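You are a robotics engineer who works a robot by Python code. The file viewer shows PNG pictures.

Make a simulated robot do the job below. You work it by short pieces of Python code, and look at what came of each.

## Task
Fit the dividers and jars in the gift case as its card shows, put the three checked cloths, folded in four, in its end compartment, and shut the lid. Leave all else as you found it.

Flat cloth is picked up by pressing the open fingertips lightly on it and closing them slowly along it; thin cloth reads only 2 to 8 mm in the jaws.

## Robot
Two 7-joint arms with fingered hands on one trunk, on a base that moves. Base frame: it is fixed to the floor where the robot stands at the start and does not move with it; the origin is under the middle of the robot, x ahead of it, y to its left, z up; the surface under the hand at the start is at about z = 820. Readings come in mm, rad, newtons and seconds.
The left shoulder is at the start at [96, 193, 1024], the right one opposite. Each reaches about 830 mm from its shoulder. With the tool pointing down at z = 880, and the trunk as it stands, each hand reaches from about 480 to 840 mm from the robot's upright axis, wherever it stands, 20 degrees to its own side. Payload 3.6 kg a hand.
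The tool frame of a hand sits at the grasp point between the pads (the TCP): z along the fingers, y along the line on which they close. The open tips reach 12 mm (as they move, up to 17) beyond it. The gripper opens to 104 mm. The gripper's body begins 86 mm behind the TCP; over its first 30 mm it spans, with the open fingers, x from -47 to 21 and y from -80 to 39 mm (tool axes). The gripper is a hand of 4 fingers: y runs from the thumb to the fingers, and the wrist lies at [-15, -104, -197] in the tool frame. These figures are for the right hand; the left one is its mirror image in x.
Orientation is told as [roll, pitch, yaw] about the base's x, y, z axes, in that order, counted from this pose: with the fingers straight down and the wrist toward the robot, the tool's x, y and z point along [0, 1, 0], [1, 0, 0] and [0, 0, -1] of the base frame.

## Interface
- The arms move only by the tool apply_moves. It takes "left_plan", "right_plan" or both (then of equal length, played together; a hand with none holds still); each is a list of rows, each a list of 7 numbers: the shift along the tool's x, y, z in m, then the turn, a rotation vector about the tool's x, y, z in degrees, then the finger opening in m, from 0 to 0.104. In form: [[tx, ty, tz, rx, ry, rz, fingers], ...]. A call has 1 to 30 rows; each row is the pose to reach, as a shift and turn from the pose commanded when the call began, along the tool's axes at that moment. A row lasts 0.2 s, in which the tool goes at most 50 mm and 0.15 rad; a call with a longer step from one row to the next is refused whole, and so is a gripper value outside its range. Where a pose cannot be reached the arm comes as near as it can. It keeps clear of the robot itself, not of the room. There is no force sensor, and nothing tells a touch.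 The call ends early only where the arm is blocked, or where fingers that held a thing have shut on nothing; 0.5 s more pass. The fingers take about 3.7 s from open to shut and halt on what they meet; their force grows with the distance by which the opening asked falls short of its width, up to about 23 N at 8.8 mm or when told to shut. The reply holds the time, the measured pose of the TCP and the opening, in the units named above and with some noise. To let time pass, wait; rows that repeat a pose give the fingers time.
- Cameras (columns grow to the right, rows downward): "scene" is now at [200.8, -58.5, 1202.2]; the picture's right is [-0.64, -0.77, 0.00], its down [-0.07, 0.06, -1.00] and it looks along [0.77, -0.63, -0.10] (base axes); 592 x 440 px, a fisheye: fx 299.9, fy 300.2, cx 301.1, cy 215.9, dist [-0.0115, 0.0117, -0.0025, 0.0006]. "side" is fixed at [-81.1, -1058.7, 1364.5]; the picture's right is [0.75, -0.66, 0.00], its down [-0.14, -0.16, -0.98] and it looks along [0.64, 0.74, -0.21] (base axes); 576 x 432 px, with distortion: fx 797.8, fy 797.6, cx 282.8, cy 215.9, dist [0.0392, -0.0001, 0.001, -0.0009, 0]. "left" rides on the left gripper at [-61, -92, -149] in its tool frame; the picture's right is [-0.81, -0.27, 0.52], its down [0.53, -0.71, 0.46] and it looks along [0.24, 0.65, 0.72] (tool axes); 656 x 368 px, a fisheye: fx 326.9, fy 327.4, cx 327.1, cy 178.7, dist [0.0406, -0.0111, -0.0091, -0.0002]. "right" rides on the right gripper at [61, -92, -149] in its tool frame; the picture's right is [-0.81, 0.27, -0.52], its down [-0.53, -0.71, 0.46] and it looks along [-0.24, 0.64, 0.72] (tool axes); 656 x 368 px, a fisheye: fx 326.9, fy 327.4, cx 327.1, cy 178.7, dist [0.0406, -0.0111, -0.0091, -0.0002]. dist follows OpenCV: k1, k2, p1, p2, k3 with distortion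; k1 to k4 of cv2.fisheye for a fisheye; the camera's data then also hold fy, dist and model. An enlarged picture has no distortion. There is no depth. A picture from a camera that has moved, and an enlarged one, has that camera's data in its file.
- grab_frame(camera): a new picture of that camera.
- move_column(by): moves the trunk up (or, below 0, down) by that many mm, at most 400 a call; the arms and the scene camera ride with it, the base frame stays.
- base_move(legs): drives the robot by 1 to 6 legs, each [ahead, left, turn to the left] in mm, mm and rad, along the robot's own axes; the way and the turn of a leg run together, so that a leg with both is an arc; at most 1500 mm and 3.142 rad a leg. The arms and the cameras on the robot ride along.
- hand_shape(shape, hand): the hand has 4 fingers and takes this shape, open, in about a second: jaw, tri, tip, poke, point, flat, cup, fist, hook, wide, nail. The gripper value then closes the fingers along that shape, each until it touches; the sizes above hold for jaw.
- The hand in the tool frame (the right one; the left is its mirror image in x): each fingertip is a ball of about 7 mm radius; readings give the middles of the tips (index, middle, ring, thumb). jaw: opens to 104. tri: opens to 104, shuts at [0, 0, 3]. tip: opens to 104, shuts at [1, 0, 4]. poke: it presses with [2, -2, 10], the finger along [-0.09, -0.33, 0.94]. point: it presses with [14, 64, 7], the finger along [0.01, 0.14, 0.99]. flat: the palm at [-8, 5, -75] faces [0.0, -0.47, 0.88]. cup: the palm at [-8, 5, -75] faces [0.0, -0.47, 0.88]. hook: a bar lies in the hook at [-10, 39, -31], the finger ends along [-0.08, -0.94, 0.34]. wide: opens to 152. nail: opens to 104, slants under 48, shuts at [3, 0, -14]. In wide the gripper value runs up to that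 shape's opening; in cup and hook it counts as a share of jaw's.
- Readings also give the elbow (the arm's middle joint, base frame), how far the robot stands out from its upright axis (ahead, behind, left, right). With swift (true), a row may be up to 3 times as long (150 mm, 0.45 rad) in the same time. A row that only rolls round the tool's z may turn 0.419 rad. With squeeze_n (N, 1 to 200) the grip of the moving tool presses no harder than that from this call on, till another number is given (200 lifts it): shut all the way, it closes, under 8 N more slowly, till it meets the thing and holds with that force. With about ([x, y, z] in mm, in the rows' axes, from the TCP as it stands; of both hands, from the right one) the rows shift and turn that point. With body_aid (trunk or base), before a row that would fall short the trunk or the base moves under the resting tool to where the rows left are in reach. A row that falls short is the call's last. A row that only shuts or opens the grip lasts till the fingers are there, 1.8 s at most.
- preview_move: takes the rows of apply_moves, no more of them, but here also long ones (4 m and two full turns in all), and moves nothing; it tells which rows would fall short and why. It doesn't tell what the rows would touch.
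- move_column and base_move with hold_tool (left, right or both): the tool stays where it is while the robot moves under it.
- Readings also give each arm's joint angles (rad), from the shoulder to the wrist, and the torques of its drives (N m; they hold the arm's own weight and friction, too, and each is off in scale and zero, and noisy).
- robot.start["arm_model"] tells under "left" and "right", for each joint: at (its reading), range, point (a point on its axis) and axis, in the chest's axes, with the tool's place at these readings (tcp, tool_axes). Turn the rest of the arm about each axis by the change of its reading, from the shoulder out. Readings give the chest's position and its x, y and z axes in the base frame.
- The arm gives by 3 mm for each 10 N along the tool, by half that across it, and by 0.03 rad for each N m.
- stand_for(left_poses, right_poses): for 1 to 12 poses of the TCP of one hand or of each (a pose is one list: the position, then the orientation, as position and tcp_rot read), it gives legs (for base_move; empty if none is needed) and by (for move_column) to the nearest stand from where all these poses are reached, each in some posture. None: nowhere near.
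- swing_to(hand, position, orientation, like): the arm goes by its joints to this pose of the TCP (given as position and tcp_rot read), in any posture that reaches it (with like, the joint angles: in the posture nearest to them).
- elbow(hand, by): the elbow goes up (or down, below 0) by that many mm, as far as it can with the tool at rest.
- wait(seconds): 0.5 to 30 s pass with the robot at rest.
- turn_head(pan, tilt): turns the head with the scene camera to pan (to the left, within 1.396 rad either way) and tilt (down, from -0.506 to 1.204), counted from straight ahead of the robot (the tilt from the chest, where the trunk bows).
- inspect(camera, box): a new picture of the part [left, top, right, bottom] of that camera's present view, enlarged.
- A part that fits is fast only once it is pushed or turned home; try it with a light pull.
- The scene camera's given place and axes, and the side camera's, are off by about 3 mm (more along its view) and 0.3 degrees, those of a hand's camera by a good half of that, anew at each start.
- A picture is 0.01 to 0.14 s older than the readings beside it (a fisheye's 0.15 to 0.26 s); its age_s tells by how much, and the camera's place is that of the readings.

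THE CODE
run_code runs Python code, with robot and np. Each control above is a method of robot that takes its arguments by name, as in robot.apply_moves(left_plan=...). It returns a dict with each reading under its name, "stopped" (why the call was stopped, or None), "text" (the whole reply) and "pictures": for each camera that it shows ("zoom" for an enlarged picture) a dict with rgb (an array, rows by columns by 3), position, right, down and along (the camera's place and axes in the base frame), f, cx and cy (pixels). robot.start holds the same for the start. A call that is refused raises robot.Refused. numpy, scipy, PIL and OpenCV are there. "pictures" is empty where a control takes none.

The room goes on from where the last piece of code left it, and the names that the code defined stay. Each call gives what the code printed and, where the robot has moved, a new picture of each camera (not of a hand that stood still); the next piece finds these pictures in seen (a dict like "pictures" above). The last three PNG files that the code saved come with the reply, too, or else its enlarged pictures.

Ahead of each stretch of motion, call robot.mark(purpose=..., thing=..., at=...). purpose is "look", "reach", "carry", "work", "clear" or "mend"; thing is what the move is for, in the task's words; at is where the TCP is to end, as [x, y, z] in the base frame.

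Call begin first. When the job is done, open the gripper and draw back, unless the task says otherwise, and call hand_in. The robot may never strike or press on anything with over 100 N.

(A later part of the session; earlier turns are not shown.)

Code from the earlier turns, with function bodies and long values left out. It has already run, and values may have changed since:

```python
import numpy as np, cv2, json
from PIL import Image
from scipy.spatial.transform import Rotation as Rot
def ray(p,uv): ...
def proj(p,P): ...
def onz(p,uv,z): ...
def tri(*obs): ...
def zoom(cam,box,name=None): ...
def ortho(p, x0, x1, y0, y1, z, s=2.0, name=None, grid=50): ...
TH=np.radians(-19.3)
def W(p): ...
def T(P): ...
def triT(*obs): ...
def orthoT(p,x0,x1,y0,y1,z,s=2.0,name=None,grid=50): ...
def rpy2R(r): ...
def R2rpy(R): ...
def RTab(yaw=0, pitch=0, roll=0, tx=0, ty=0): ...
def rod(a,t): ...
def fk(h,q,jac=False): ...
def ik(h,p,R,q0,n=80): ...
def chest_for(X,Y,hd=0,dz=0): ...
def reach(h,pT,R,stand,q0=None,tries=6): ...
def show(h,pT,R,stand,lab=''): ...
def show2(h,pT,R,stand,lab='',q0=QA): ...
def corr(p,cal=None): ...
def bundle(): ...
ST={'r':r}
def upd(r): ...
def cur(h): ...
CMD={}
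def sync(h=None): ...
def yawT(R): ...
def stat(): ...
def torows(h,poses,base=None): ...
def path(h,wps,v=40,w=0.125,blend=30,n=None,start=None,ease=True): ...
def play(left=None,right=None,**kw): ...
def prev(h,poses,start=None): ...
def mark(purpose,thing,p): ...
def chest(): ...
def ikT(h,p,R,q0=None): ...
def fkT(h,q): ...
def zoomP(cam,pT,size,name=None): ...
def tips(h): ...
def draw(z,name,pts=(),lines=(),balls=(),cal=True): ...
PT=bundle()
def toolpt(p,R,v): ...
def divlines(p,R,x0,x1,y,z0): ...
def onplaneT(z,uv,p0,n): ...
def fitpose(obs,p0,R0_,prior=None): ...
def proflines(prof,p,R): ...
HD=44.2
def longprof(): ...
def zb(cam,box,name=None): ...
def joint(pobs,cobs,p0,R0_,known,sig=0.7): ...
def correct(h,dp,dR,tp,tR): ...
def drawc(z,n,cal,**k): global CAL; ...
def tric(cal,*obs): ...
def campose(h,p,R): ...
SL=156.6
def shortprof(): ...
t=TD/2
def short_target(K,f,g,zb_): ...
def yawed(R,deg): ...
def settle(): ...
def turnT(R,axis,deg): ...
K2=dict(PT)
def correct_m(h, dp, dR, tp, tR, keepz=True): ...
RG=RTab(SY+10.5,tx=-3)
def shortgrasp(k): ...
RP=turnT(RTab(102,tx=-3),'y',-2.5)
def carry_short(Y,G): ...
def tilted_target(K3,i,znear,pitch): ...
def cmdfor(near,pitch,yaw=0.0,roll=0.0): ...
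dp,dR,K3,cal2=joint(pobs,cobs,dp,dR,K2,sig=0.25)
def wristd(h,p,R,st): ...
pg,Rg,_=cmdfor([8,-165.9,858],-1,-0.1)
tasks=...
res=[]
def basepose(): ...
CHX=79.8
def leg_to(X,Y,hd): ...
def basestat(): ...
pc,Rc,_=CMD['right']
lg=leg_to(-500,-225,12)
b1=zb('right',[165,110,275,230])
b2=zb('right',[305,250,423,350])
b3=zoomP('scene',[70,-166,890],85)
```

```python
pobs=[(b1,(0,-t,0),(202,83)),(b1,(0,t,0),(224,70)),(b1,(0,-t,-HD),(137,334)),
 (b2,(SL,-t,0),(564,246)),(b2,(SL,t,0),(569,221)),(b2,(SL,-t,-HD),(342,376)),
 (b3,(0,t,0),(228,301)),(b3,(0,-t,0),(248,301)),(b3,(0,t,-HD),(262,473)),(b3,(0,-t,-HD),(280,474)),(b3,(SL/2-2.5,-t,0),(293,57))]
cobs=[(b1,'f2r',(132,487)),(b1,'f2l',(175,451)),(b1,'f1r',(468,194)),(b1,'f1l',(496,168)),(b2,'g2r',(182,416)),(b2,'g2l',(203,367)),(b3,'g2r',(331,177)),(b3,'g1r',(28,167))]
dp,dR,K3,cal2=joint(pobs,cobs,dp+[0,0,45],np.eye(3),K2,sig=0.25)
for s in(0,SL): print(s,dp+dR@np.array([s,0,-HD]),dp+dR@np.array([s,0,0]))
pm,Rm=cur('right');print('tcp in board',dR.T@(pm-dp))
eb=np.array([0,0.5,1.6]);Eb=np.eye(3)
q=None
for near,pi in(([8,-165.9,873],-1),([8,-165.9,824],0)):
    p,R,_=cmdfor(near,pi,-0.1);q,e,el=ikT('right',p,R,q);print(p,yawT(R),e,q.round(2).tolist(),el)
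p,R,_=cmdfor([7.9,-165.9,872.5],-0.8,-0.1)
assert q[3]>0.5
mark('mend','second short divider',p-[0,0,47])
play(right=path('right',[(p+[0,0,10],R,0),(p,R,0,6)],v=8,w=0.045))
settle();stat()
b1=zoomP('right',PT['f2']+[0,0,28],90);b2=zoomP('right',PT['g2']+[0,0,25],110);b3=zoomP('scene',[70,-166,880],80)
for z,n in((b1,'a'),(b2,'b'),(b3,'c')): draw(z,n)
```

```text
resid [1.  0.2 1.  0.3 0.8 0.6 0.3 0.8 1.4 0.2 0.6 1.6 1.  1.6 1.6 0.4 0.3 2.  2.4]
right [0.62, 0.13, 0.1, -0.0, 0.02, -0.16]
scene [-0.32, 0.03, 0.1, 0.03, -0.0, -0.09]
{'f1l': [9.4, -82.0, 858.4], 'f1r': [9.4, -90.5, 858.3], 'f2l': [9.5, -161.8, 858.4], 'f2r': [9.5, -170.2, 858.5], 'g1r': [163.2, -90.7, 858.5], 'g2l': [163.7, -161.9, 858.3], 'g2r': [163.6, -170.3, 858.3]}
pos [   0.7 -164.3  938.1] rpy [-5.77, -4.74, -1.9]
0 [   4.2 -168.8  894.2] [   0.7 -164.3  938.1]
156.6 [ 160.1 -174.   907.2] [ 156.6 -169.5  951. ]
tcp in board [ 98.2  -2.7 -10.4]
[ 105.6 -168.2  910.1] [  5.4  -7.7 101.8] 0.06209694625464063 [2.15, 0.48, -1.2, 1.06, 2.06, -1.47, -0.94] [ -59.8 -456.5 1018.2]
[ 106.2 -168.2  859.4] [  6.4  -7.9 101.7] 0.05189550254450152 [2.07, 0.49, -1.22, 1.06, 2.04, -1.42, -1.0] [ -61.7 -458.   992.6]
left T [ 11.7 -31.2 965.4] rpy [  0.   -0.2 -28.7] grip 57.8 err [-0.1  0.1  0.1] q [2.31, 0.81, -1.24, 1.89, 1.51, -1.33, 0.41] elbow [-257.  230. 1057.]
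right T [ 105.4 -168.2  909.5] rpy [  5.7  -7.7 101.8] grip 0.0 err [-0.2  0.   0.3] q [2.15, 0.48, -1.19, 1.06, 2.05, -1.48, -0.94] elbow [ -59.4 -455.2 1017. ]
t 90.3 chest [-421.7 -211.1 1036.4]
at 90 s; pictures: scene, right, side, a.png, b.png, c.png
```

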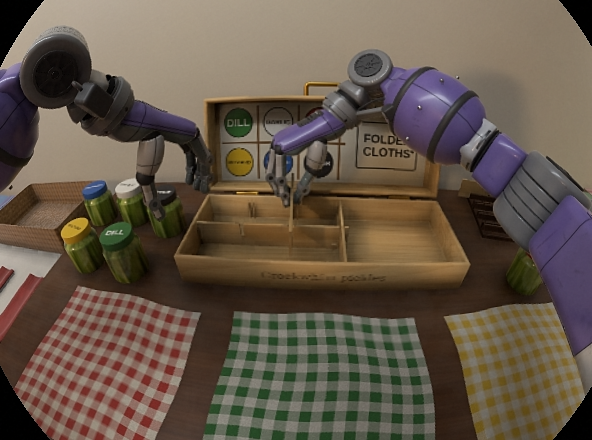

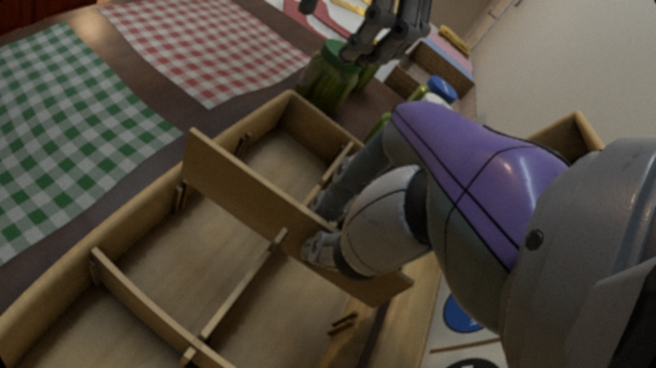

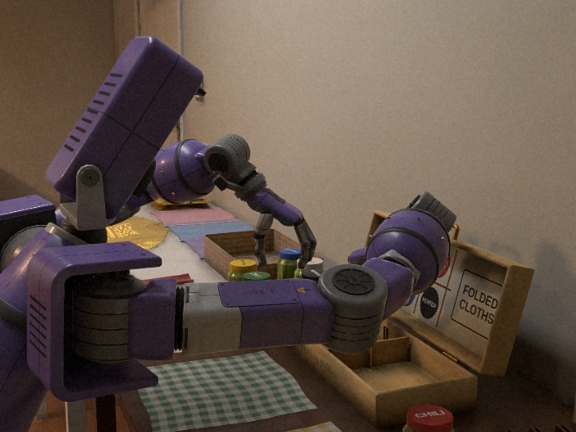

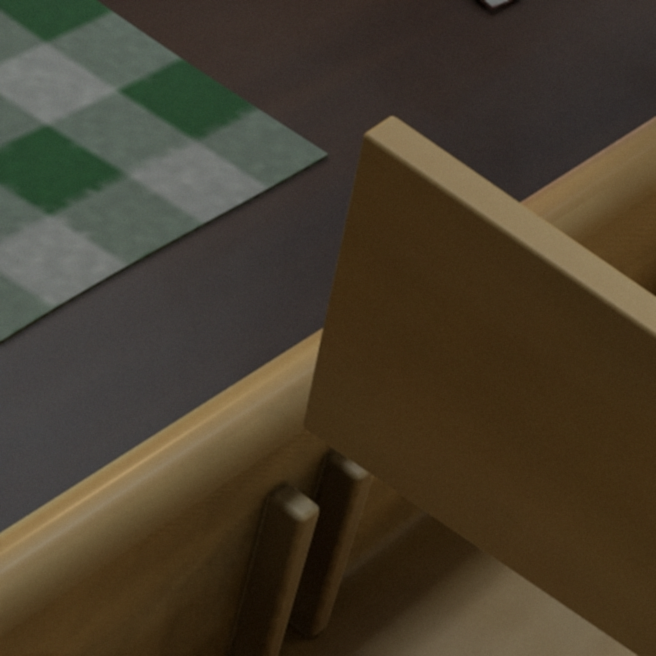

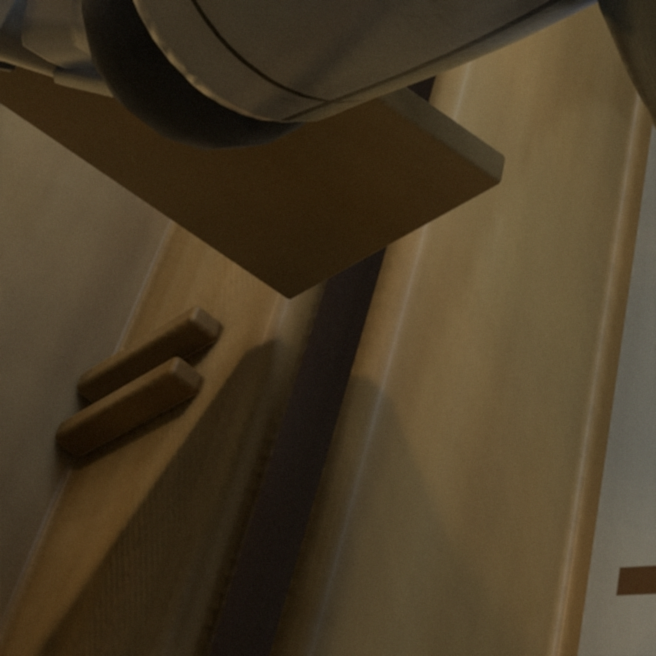

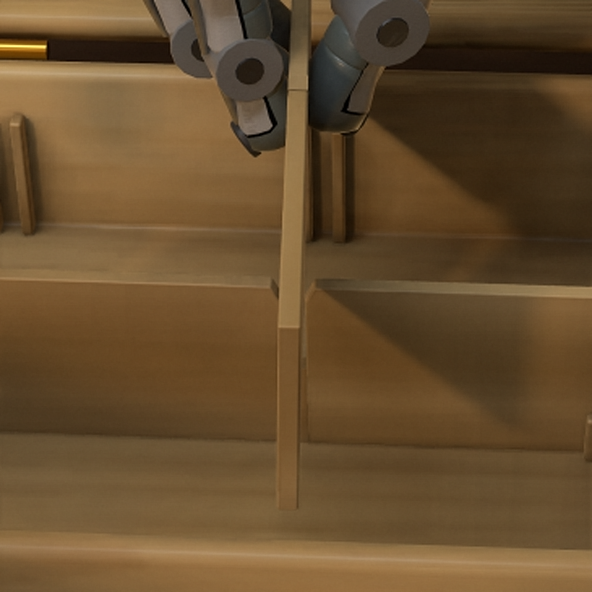

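```python
K2['sl2r']=np.array([84.8,-171.3,868.6]);K2['sl2l']=np.array([84.8,-162.5,868.6])
pobs=[(b1,(0,-t,0),(364,134)),(b1,(0,t,0),(392,115)),(b1,(0,-t,-HD),(304,427)),
 (b2,(SL,-t,0),(501,181)),(b2,(SL,t,0),(504,158)),(b2,(SL,-t,-HD),(289,299)),
 (b3,(0,t,0),(279,327)),(b3,(0,-t,0),(300,327)),(b3,(0,t,-HD),(277,508)),(b3,(0,-t,-HD),(297,509)),(b3,(SL/2-2.5,-t,0),(307,90))]
cobs=[(b1,'f2r',(293,500)),(b2,'g2r',(186,373)),(b2,'g2l',(205,321)),(b3,'g1r',(17,118))]
K2['g2rb']=np.array([161.6,-170.3,824.3]);cobs+=[(b3,'g2rb',(338,242)),(b3,'sl2r',(316,289)),(b3,'sl2l',(270,288))]
dp,dR,K3,cal2=joint(pobs,cobs,np.array([8,-166,918.]),np.eye(3),K2,sig=0.3)
for s in(0,SL): print(s,dp+dR@np.array([s,0,-HD]),dp+dR@np.array([s,0,0]))
```

```text
resid [0.6 1.1 0.5 1.3 1.5 0.3 0.8 0.6 0.5 1.2 1.3 0.8 0.3 0.4 1.7 2.3 1.2 5.4]
right [0.43, 0.62, -0.57, -0.0, 0.13, -0.18]
scene [-0.17, -0.74, 0.32, -0.03, -0.01, -0.1]
{'f2r': [9.5, -170.2, 858.5], 'g1r': [163.3, -90.8, 858.6], 'g2l': [163.7, -161.9, 858.3], 'g2r': [163.7, -170.3, 858.3], 'g2rb': [161.7, -170.5, 824.4], 'sl2l': [84.7, -162.2, 868.5], 'sl2r': [84.7, -171.2, 868.5]}
pos [   8.9 -172.   918.1] rpy [1.88, -0.98, 3.16]
0 [   9.6 -170.5  874. ] [   8.9 -172.   918.1]
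156.6 [ 165.9 -161.9  876.6] [ 165.3 -163.4  920.8]
at 90 s; pictures: none, as the robot has not moved
```

```python
ims=[b1['rgb'][80:480,260:460]];ims2=[b3['rgb'][120:520,200:400]]
print(ST['r']['right_fingertips'])
for i in range(2):
    settle();print(ST['r']['right_fingertips'],ST['r']['right_grip_width'])
    b1=zoomP('right',PT['f2']+[0,0,28],90);b3=zoomP('scene',[70,-166,880],80);ims.append(b1['rgb'][80:480,260:460]);ims2.append(b3['rgb'][120:520,200:400])
Image.fromarray(np.hstack(ims+ims2)).save('a.png')
```

```text
[[8.4, 8.2, 5.1], [-10.7, 6.8, 4.7], [-26.7, 5.3, 0.8], [-0.6, -5.8, 3.3]]
[[7.2, 9.4, 5.1], [-10.7, 6.8, 4.7], [-27.3, 4.1, 0.9], [0.0, -4.9, 2.6]] 0.0
[[8.9, 7.6, 5.2], [-10.7, 6.8, 4.7], [-28.5, 5.6, 1.6], [0.0, -6.0, 2.5]] 0.0
at 91 s; pictures: scene, side, a.png
```

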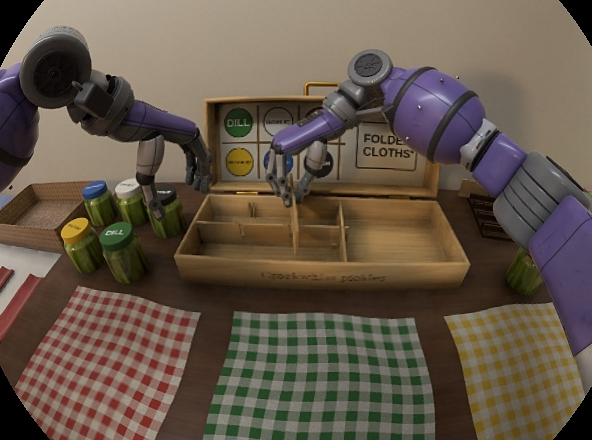

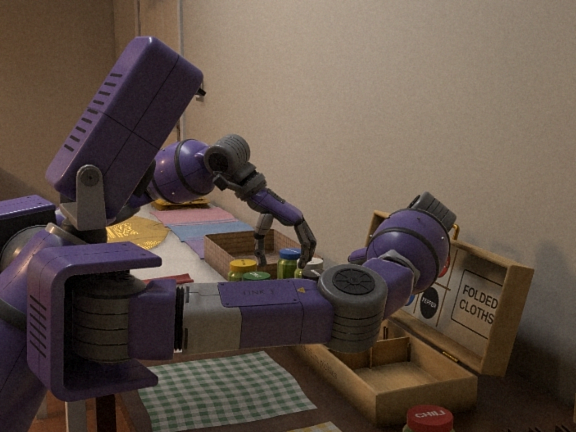

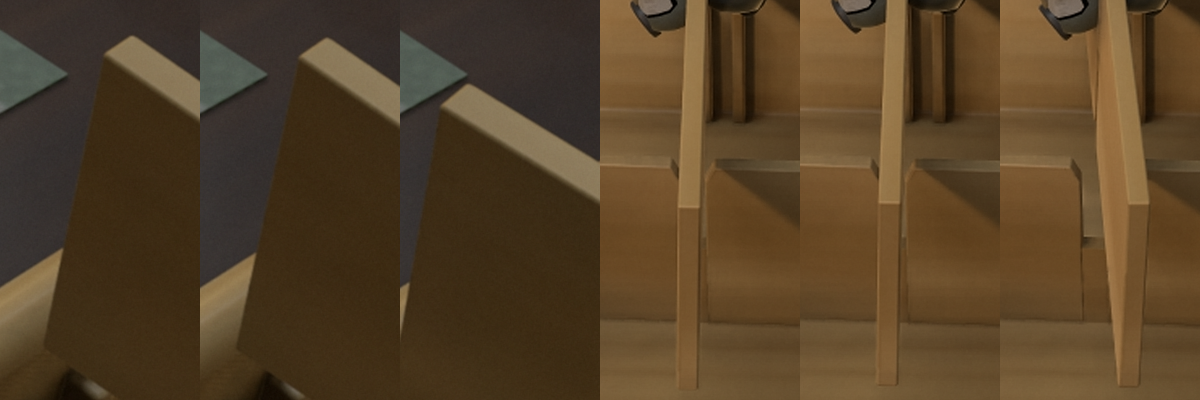

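```python
r=play(right=[CMD['right']],squeeze_n=12);print(r['right_fingertips'])
ims=[];ims2=[]
for i in range(3):
    settle();print(ST['r']['right_fingertips'],ST['r']['right_grip_width'])
    b1=zoomP('right',PT['f2']+[0,0,28],90);b3=zoomP('scene',[70,-166,880],80);ims.append(b1['rgb'][80:480,260:460]);ims2.append(b3['rgb'][120:520,200:400])
Image.fromarray(np.hstack(ims+ims2)).save('a.png')
```

```text
[[6.3, 7.9, 5.4], [-11.6, 6.1, 4.1], [-28.3, 3.7, 0.2], [0.0, -6.0, 2.5]]
[[6.6, 7.5, 5.1], [-11.0, 6.6, 3.9], [-28.1, 3.5, 0.9], [0.5, -7.1, 3.5]] 0.0
[[6.6, 7.5, 5.1], [-11.0, 6.6, 3.9], [-28.1, 3.5, 0.9], [0.5, -7.1, 3.5]] 0.0
[[6.6, 7.5, 5.1], [-11.0, 6.6, 3.9], [-28.1, 3.5, 0.9], [0.5, -7.1, 3.5]] 0.0
at 93 s; pictures: scene, side, a.png
```

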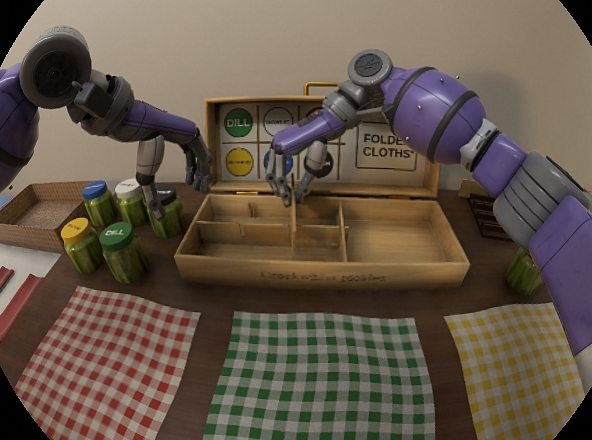

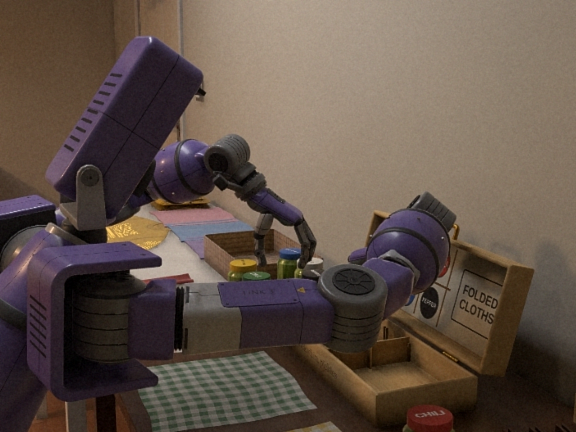

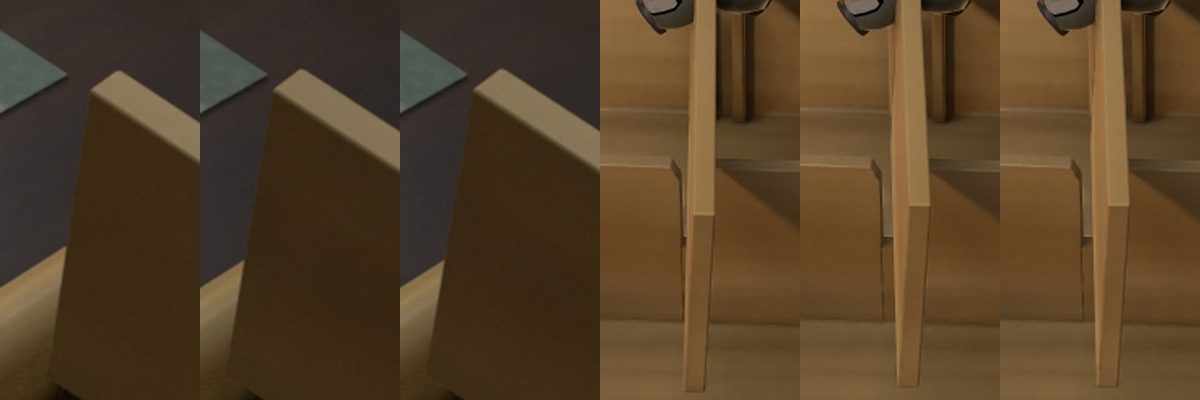

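```python
b2=zoomP('right',PT['g2']+[0,0,25],110)
for z,n in((b1,'a'),(b2,'b'),(b3,'c')): draw(z,n)
```

```text
at 93 s; pictures: a.png, b.png, c.png
```

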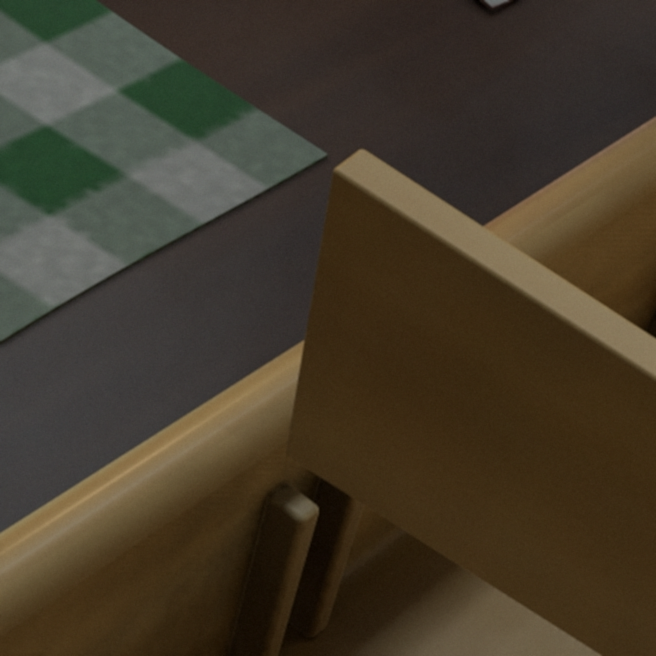

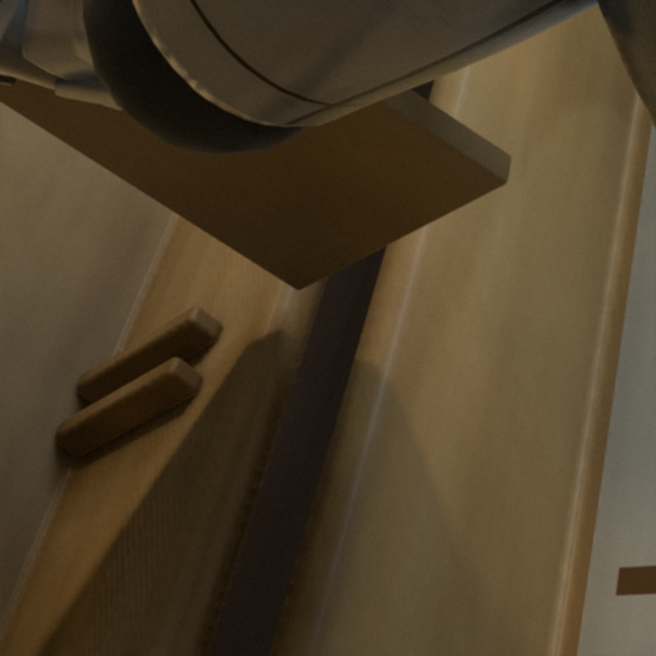

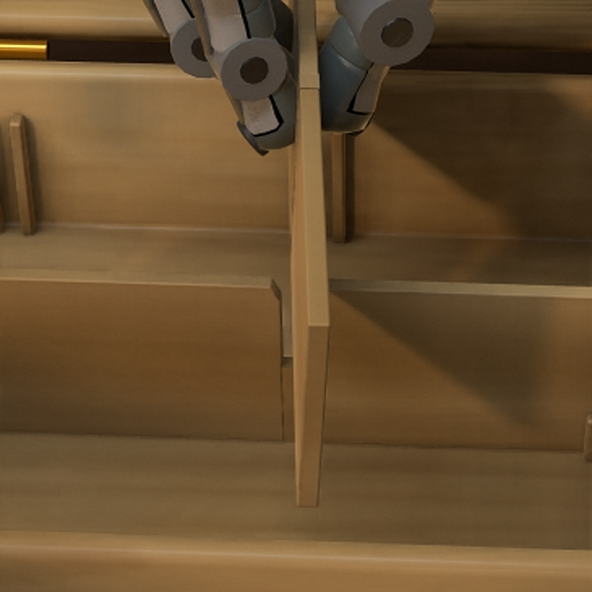

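```python
pobs=[(b1,(0,-t,0),(334,169)),(b1,(0,t,0),(362,148)),(b1,(0,-t,-HD),(287,457)),
 (b2,(SL,-t,0),(507,182)),(b2,(SL,t,0),(511,157)),(b2,(SL,-t,-HD),(299,290)),
 (b3,(0,t,0),(308,325)),(b3,(0,-t,0),(329,326)),(b3,(0,t,-HD),(298,505)),(b3,(0,-t,-HD),(317,506)),(b3,(SL/2-2.5,-t,0),(319,89))]
K2['sl2l']=np.array([84.7,-161.9,868.5]);K2['sl2r']=K3['sl2r']
cobs=[(b1,'f2r',(293,500)),(b2,'g2r',(186,373)),(b2,'g2l',(205,321)),(b3,'g1r',(17,118)),(b3,'g2rb',(338,242)),(b3,'sl2l',(270,288))]
dp,dR,K3,cal2=joint(pobs,cobs,dp,dR,K2,sig=0.3)
for s in(0,SL): print(s,dp+dR@np.array([s,0,-HD]),dp+dR@np.array([s,0,0]))
pm,Rm=cur('right');eb=CMD['right'][0]-pm;Eb=CMD['right'][1]@Rm.T;print(eb)
p,R,_=cmdfor([8.1,-166.0,872],-0.6,-0.1)
play(right=path('right',[(p,R,0)],v=4,w=0.04))
settle();stat();print(ST['r']['right_fingertips'])
b1=zoomP('right',PT['f2']+[0,0,28],90);b2=zoomP('right',PT['g2']+[0,0,25],110);b3=zoomP('scene',[70,-166,880],80)
Rt=Rot.from_euler('xyz',[0,-.6,-.1],degrees=True).as_matrix();dp=np.array([8.1,-166,872])+Rt@[0,0,HD];dR=Rt
for z,n in((b1,'a'),(b2,'b'),(b3,'c')): drawc(z,n,cal2,pts=[K2[k] for k in('f2r','g2r','g2l','g2rb')]+[dp+dR@np.array([s,-t,h]) for s in(0,SL) for h in(0,-HD)])
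```

```text
resid [0.5 1.5 1.3 0.6 1.  1.3 0.5 1.1 1.  0.7 1.6 0.8 0.3 0.4 1.8 1.5 4.1]
right [0.39, 0.72, -0.47, 0.0, 0.13, -0.17]
scene [-0.44, -0.55, 0.15, -0.03, -0.0, -0.07]
{'f2r': [9.5, -170.2, 858.5], 'g1r': [163.3, -90.7, 858.6], 'g2l': [163.7, -162.0, 858.3], 'g2r': [163.7, -170.3, 858.3], 'g2rb': [161.6, -170.4, 824.3], 'sl2l': [84.6, -161.6, 868.4]}
pos [  10.1 -176.8  917.5] rpy [3.46, -1.22, 5.14]
0 [  10.8 -174.   873.4] [  10.1 -176.8  917.5]
156.6 [ 166.7 -160.   876.8] [ 166.1 -162.7  920.9]
[ 0.2 -0.  -0.3]
left T [ 11.7 -31.2 965.4] rpy [  0.   -0.2 -28.7] grip 57.8 err [-0.1  0.1  0.1] q [2.31, 0.81, -1.24, 1.89, 1.51, -1.33, 0.41] elbow [-257.  230. 1057.]
right T [ 103.1 -166.5  907.2] rpy [ 6.5 -4.5 96.7] grip 0.0 err [-0.3  0.3  0.3] q [2.16, 0.5, -1.22, 1.13, 2.0, -1.44, -0.81] elbow [ -60.6 -460.9 1020. ]
t 95.0 chest [-421.7 -211.1 1036.4]
[[6.6, 7.5, 5.1], [-11.0, 6.6, 3.9], [-27.1, 3.9, 1.1], [0.5, -7.1, 3.5]]
at 95 s; pictures: scene, right, side, a.png, b.png, c.png
```

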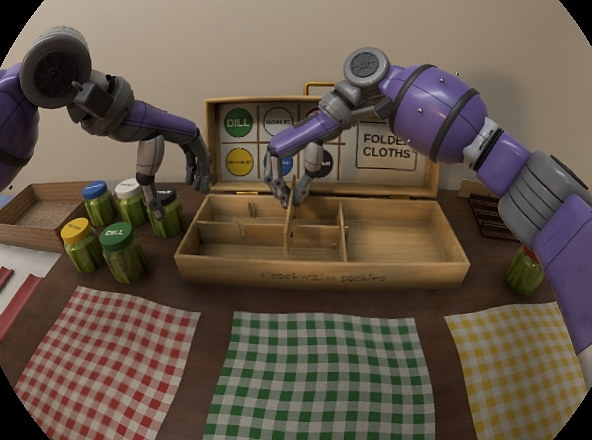

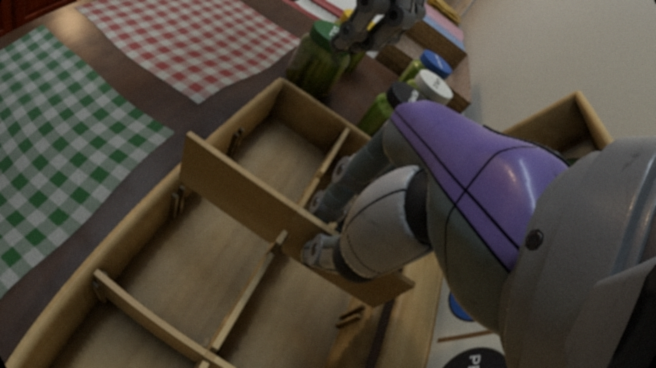

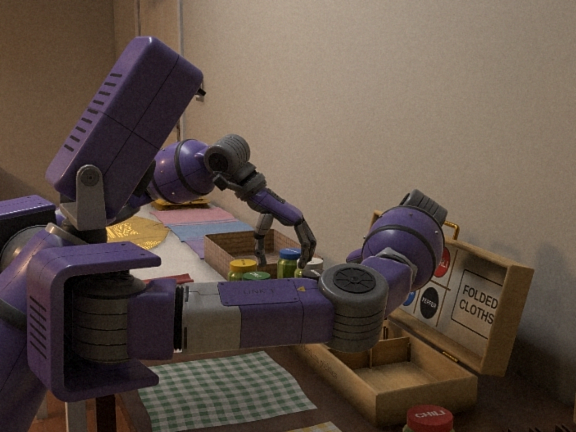

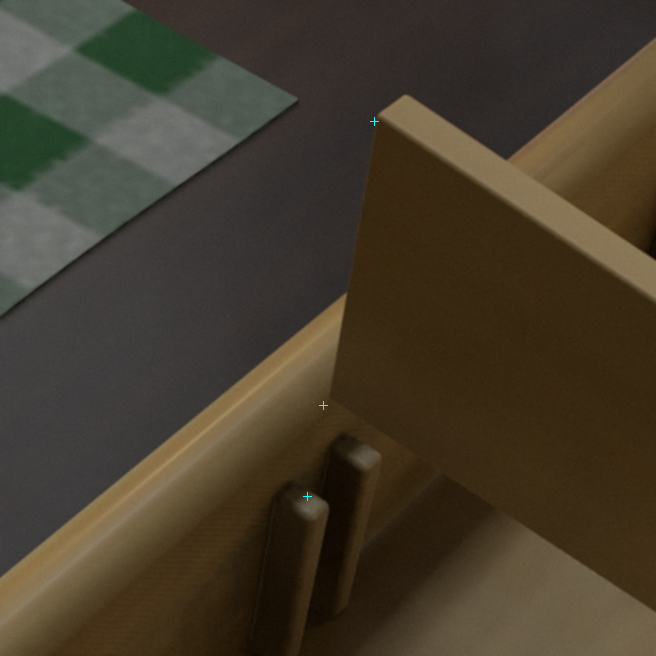

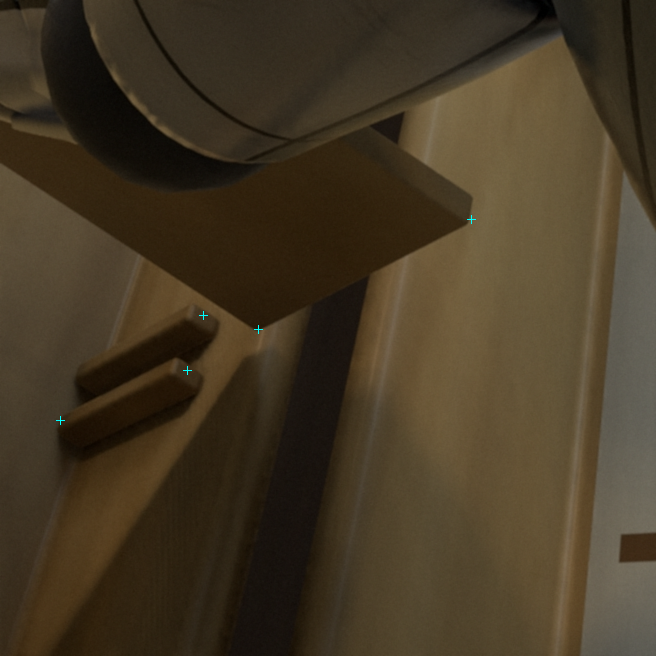

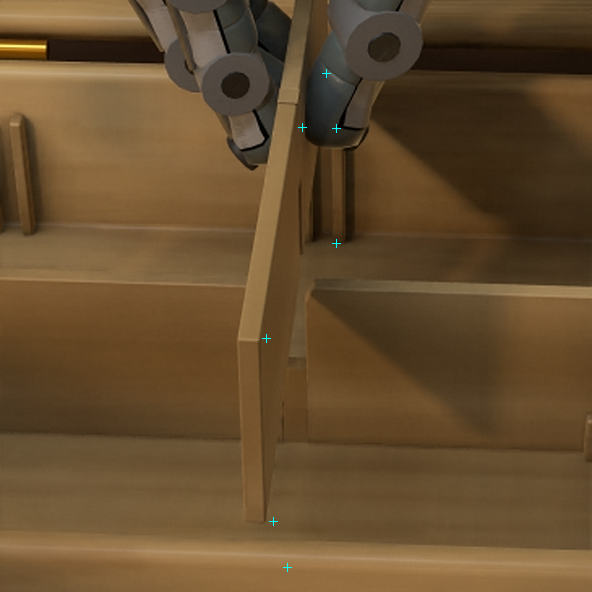

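```python
pobs=[(b1,(0,-t,0),(377,116)),(b1,(0,t,0),(406,95)),(b1,(0,-t,-HD),(330,398)),
 (b2,(SL,-t,0),(470,223)),(b2,(SL,t,0),(473,199)),(b2,(SL,-t,-HD),(258,330)),
 (b3,(0,t,0),(238,340)),(b3,(0,-t,0),(259,340)),(b3,(0,t,-HD),(245,520)),(b3,(0,-t,-HD),(264,521)),(b3,(SL/2-2.5,-t,0),(295,103))]
cobs=[(b1,'f2r',(303,499)),(b1,'f2l',(356,450)),(b2,'g2r',(186,373)),(b2,'g2l',(202,319)),(b3,'g1r',(17,118)),(b3,'g2rb',(338,242)),(b3,'sl2r',(316,289))]
dp,dR,K3,cal2=joint(pobs,cobs,dp,dR,K2,sig=0.3)
for s in(0,SL): print(s,dp+dR@np.array([s,0,-HD]),dp+dR@np.array([s,0,0]))
pm,Rm=cur('right');eb=CMD['right'][0]-pm;Eb=CMD['right'][1]@Rm.T
assert 6.8<dp[0]<9.5
rows=[cmdfor([7.95,-165.7,z],-0.6,-0.1) for z in(871.5,869,866,863,861)]
play(right=rows);settle();stat()
b1=zoomP('right',PT['f2']+[0,0,22],80);b2=zoomP('right',PT['g2']+[0,0,18],100);b3=zoomP('scene',[70,-166,875],80)
for z,n in((b1,'a'),(b2,'b'),(b3,'c')): draw(z,n)
```

```text
resid [0.9 1.6 0.1 1.1 1.8 0.6 1.2 0.8 0.6 0.7 0.2 0.3 0.1 0.2 0.3 1.7 1.6 1.6]
right [0.48, 0.32, 0.01, -0.03, 0.13, -0.19]
scene [-0.23, -0.6, 0.16, -0.04, -0.02, -0.02]
{'f2l': [9.6, -161.7, 858.5], 'f2r': [9.6, -170.1, 858.5], 'g1r': [163.3, -90.7, 858.6], 'g2l': [163.7, -161.9, 858.3], 'g2r': [163.6, -170.3, 858.3], 'g2rb': [161.6, -170.4, 824.3], 'sl2r': [84.7, -171.1, 868.5]}
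pos [   7.4 -164.7  916. ] rpy [0.48, -0.73, -0.69]
0 [   8.  -164.3  871.8] [   7.4 -164.7  916. ]
156.6 [ 164.6 -166.2  873.8] [ 164.  -166.5  918. ]
left T [ 11.7 -31.2 965.4] rpy [  0.   -0.2 -28.7] grip 57.8 err [-0.1  0.1  0.1] q [2.31, 0.81, -1.24, 1.89, 1.51, -1.33, 0.41] elbow [-257.  230. 1057.]
right T [ 103.7 -167.3  896.6] rpy [ 6.7 -4.1 97.2] grip 0.0 err [ 0.3 -0.4  0.7] q [2.14, 0.49, -1.22, 1.12, 1.99, -1.44, -0.83] elbow [ -59.9 -459.6 1015. ]
t 96.9 chest [-421.8 -211.1 1036.4]
at 97 s; pictures: scene, right, side, a.png, b.png, c.png
```

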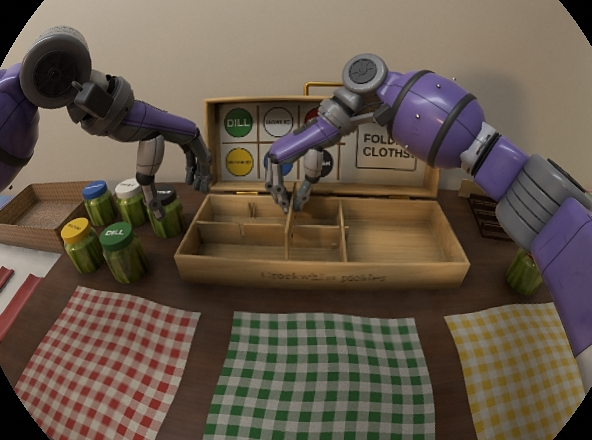

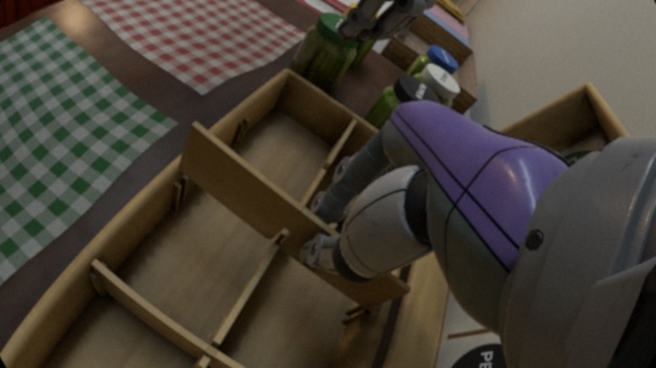

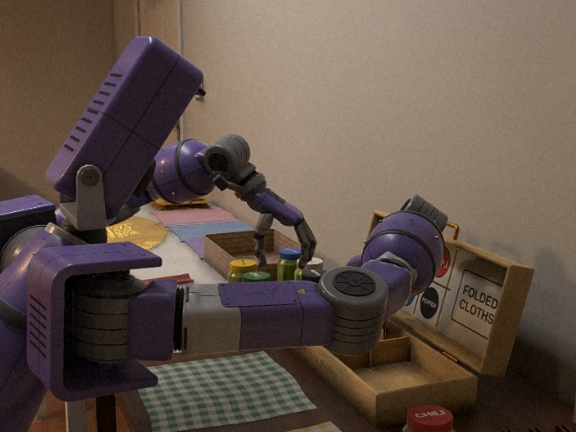

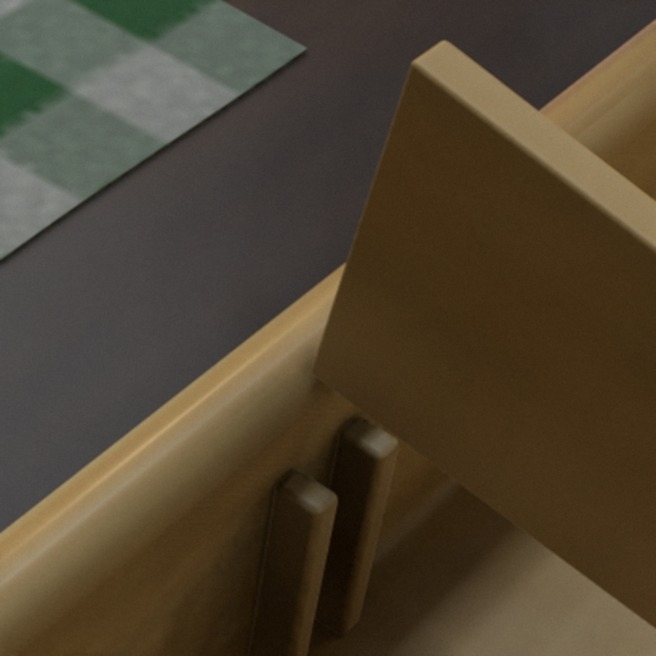

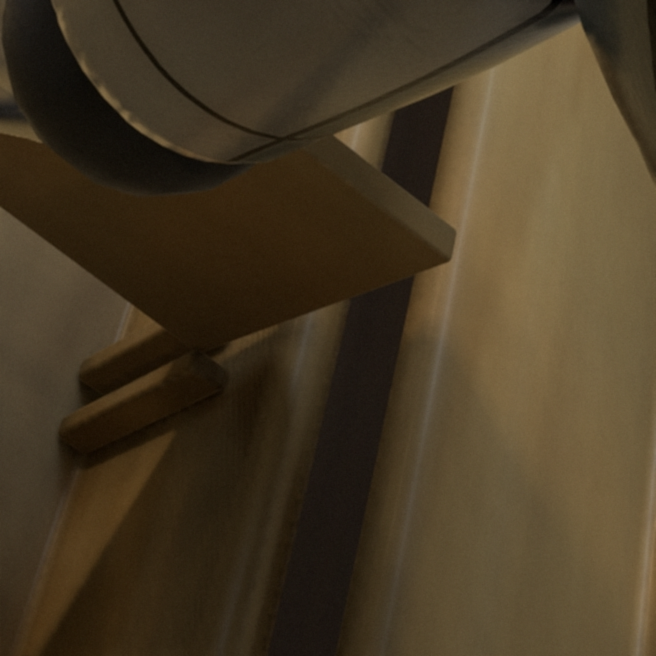

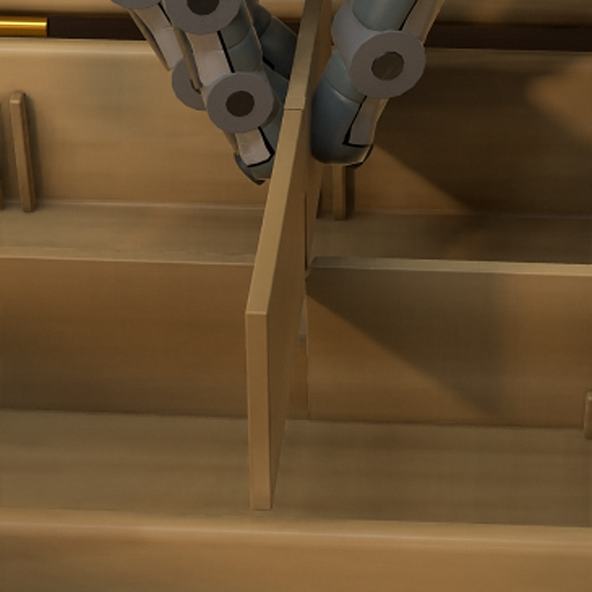

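```python
pobs=[(b1,(0,-t,0),(412,64)),(b1,(0,t,0),(445,40)),(b1,(0,-t,-HD),(313,374)),
 (b2,(SL,-t,0),(451,260)),(b2,(SL,t,0),(456,234)),(b2,(SL,-t,-HD),(196,350)),
 (b3,(0,t,0),(246,313)),(b3,(0,-t,0),(267,313)),(b3,(0,t,-HD),(251,508)),(b3,(0,-t,-HD),(270,509)),(b3,(SL/2-2.5,-t,0),(303,109))]
cobs=[(b1,'f2r',(306,491)),(b1,'f2l',(369,436)),(b2,'g2r',(209,370)),(b3,'g1r',(17,95)),(b3,'g2rb',(338,219)),(b3,'sl2r',(316,266))]
dp,dR,K3,cal2=joint(pobs,cobs,dp,dR,K2,sig=0.3)
for s in(0,SL): print(s,dp+dR@np.array([s,0,-HD]),dp+dR@np.array([s,0,0]))
c1=zoomP('left',dp+dR@[0,0,-HD],56);c2=zoomP('right',dp+dR@[0,0,-HD],56);c3=zoomP('left',dp+dR@[SL,0,-HD],70)
draw(c1,'a');draw(c2,'b');draw(c3,'c')
```

```text
resid [0.9 2.1 1.4 1.1 1.7 1.5 1.4 0.7 0.5 0.7 1.4 0.6 0.1 0.6 2.1 1.1 2.1]
right [0.34, 0.36, 0.02, 0.0, 0.15, -0.19]
scene [-0.49, -0.65, 0.36, -0.05, -0.02, -0.02]
{'f2l': [9.5, -161.7, 858.5], 'f2r': [9.5, -170.2, 858.5], 'g1r': [163.3, -90.7, 858.6], 'g2r': [163.7, -170.4, 858.3], 'g2rb': [161.6, -170.4, 824.3], 'sl2r': [84.7, -171.0, 868.5]}
pos [  10.  -165.6  914.9] rpy [0.37, 5.01, -0.57]
0 [   6.1 -165.3  870.9] [  10.  -165.6  914.9]
156.6 [ 162.1 -166.9  857.2] [ 166.  -167.2  901.2]
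at 97 s; pictures: a.png, b.png, c.png
```

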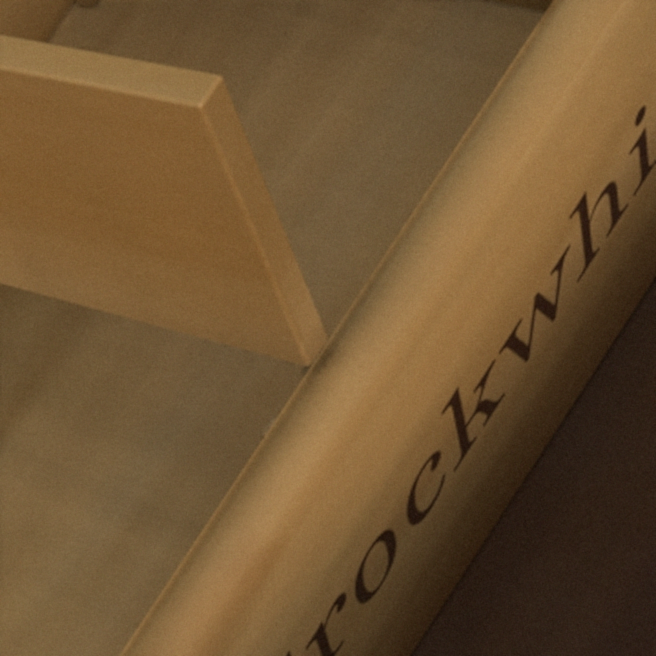

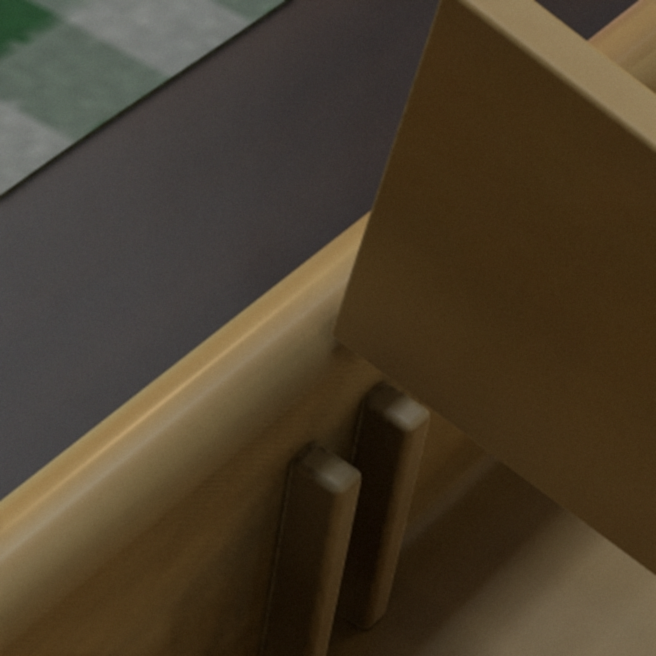

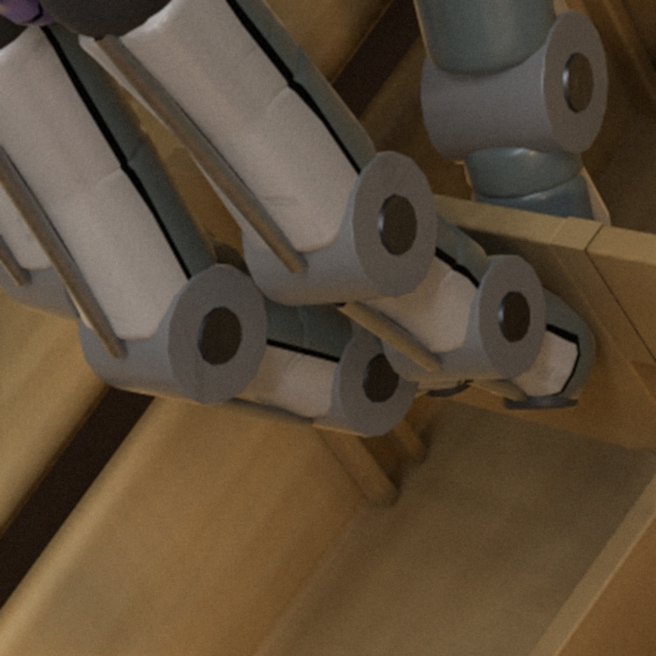

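```python
pm,Rm=cur('right');eb=CMD['right'][0]-pm;Eb=CMD['right'][1]@Rm.T
rows=[cmdfor([7,-165.7,873],4.5,-0.2),cmdfor([8.8,-165.9,873.5],4.0,-0.1),cmdfor([9.4,-165.9,872.5],3.5,-0.1),cmdfor([9.3,-165.9,869],2.3,-0.1),cmdfor([9.0,-165.9,866],1.3,-0.1)]
play(right=rows);settle();stat()
b1=zoomP('right',PT['f2']+[0,0,22],80);b2=zoomP('right',PT['g2']+[0,0,18],100);b3=zoomP('scene',[70,-166,875],80)
for z,n in((b1,'a'),(b2,'b'),(b3,'c')): draw(z,n)
```

```text
left T [ 11.7 -31.2 965.4] rpy [  0.   -0.2 -28.7] grip 57.8 err [-0.1  0.1  0.1] q [2.31, 0.81, -1.24, 1.89, 1.51, -1.33, 0.41] elbow [-257.  230. 1057.]
right T [ 104.1 -166.8  897.5] rpy [ 3.1 -3.1 97.7] grip 0.0 err [-0.4 -0.3  0.2] q [2.14, 0.52, -1.22, 1.19, 1.95, -1.4, -0.82] elbow [ -61.7 -466.6 1016. ]
t 98.6 chest [-421.8 -211.1 1036.4]
at 99 s; pictures: scene, right, side, a.png, b.png, c.png
```

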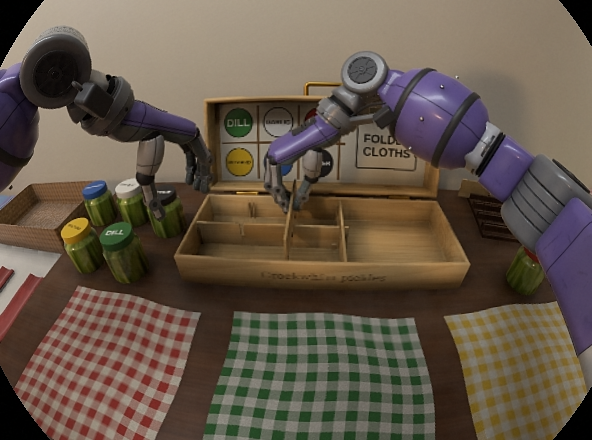

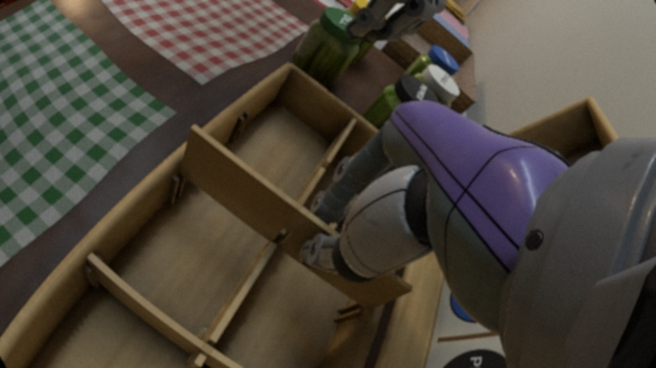

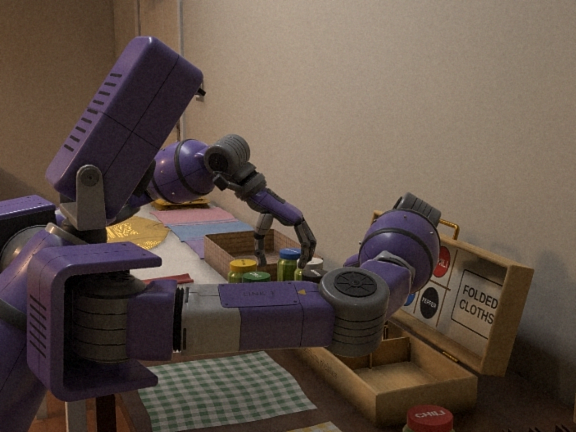

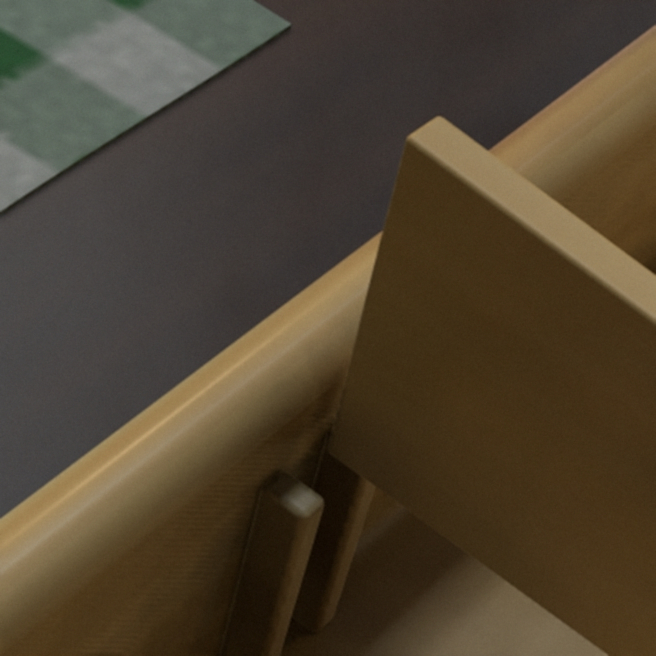

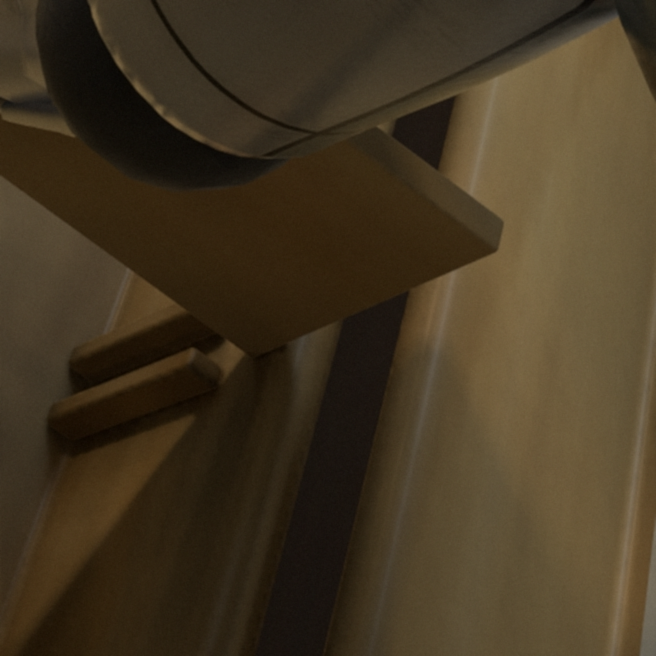

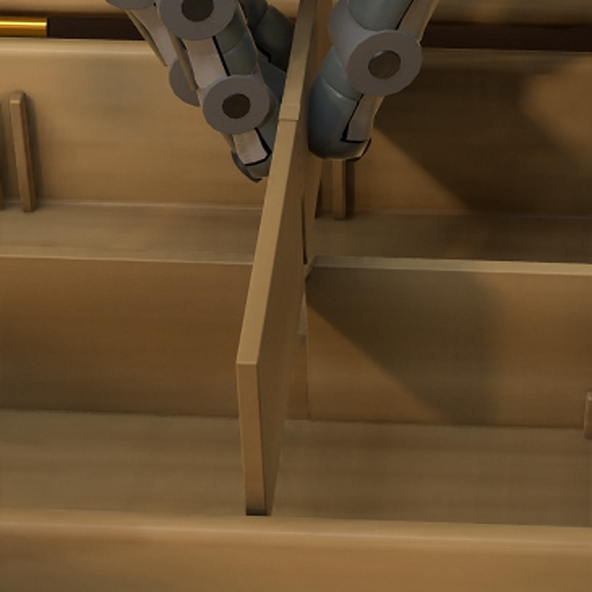

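```python
pobs=[(b1,(0,-t,0),(407,139)),(b1,(0,t,0),(440,115)),(b1,(0,-t,-HD),(327,453)),
 (b2,(SL,-t,0),(498,250)),(b2,(SL,t,0),(503,222)),(b2,(SL,-t,-HD),(255,357)),
 (b3,(0,t,0),(236,363)),(b3,(0,-t,0),(257,364)),(b3,(SL/2-2.5,-t,0),(297,121))]
cobs=[(b1,'f2r',(291,494)),(b2,'g2r',(205,364)),(b3,'g1r',(17,95)),(b3,'g2rb',(338,219)),(b3,'sl2r',(316,266))]
dp,dR,K3,cal2=joint(pobs,cobs,dp,dR,K2,sig=0.3)
for s in(0,SL): print(s,dp+dR@np.array([s,0,-HD]),dp+dR@np.array([s,0,0]))
```

```text
resid [1.2 2.8 0.7 0.5 1.5 3.  0.3 1.5 1.1 0.8 0.3 2.2 1.3 1.9]
right [0.13, 0.47, 0.23, 0.0, 0.16, -0.06]
scene [-0.58, -0.76, 0.38, -0.04, -0.0, -0.05]
{'f2r': [9.5, -170.2, 858.5], 'g1r': [163.3, -90.7, 858.6], 'g2r': [163.6, -170.3, 858.3], 'g2rb': [161.6, -170.4, 824.3], 'sl2r': [84.7, -171.0, 868.5]}
pos [   8.3 -163.6  904.6] rpy [-0.67, -1.5, -1.34]
0 [   9.5 -164.1  860.4] [   8.3 -163.6  904.6]
156.6 [ 166.  -167.8  864.5] [ 164.8 -167.2  908.7]
at 99 s; pictures: none, as the robot has not moved
```

```python
pm,Rm=cur('right');eb=CMD['right'][0]-pm;Eb=CMD['right'][1]@Rm.T
rows=[cmdfor([8.9,-165.0,860.6],-1.4,-0.7),cmdfor([8.6,-165.9,860.4],-1.3,-0.1)]
play(right=rows);settle();stat()
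b1=zoomP('right',PT['f2']+[0,0,22],80);b2=zoomP('right',PT['g2']+[0,0,18],100);b3=zoomP('scene',[70,-166,875],80)
Rt=Rot.from_euler('xyz',[0,-1.3,-.1],degrees=True).as_matrix();dp=np.array([8.6,-165.95,860.4])+Rt@[0,0,HD];dR=Rt
for z,n in((b1,'a'),(b2,'b'),(b3,'c')): drawc(z,n,cal2,pts=[K2[k] for k in('f2r','g2r')]+[dp+dR@np.array([s,-t,h]) for s in(0,SL) for h in(0,-HD)])
```

```text
left T [ 11.7 -31.2 965.4] rpy [  0.   -0.2 -28.7] grip 57.8 err [-0.1  0.1  0.1] q [2.31, 0.81, -1.24, 1.89, 1.51, -1.33, 0.41] elbow [-257.  230. 1057.]
right T [ 103.8 -166.7  897.4] rpy [ 3.  -3.7 98.9] grip 0.0 err [ 0.1 -0.1  0.5] q [2.14, 0.51, -1.22, 1.18, 1.96, -1.41, -0.84] elbow [ -62.1 -465.7 1014. ]
t 100.0 chest [-421.7 -211.1 1036.4]
at 100 s; pictures: scene, side, a.png, b.png, c.png
```

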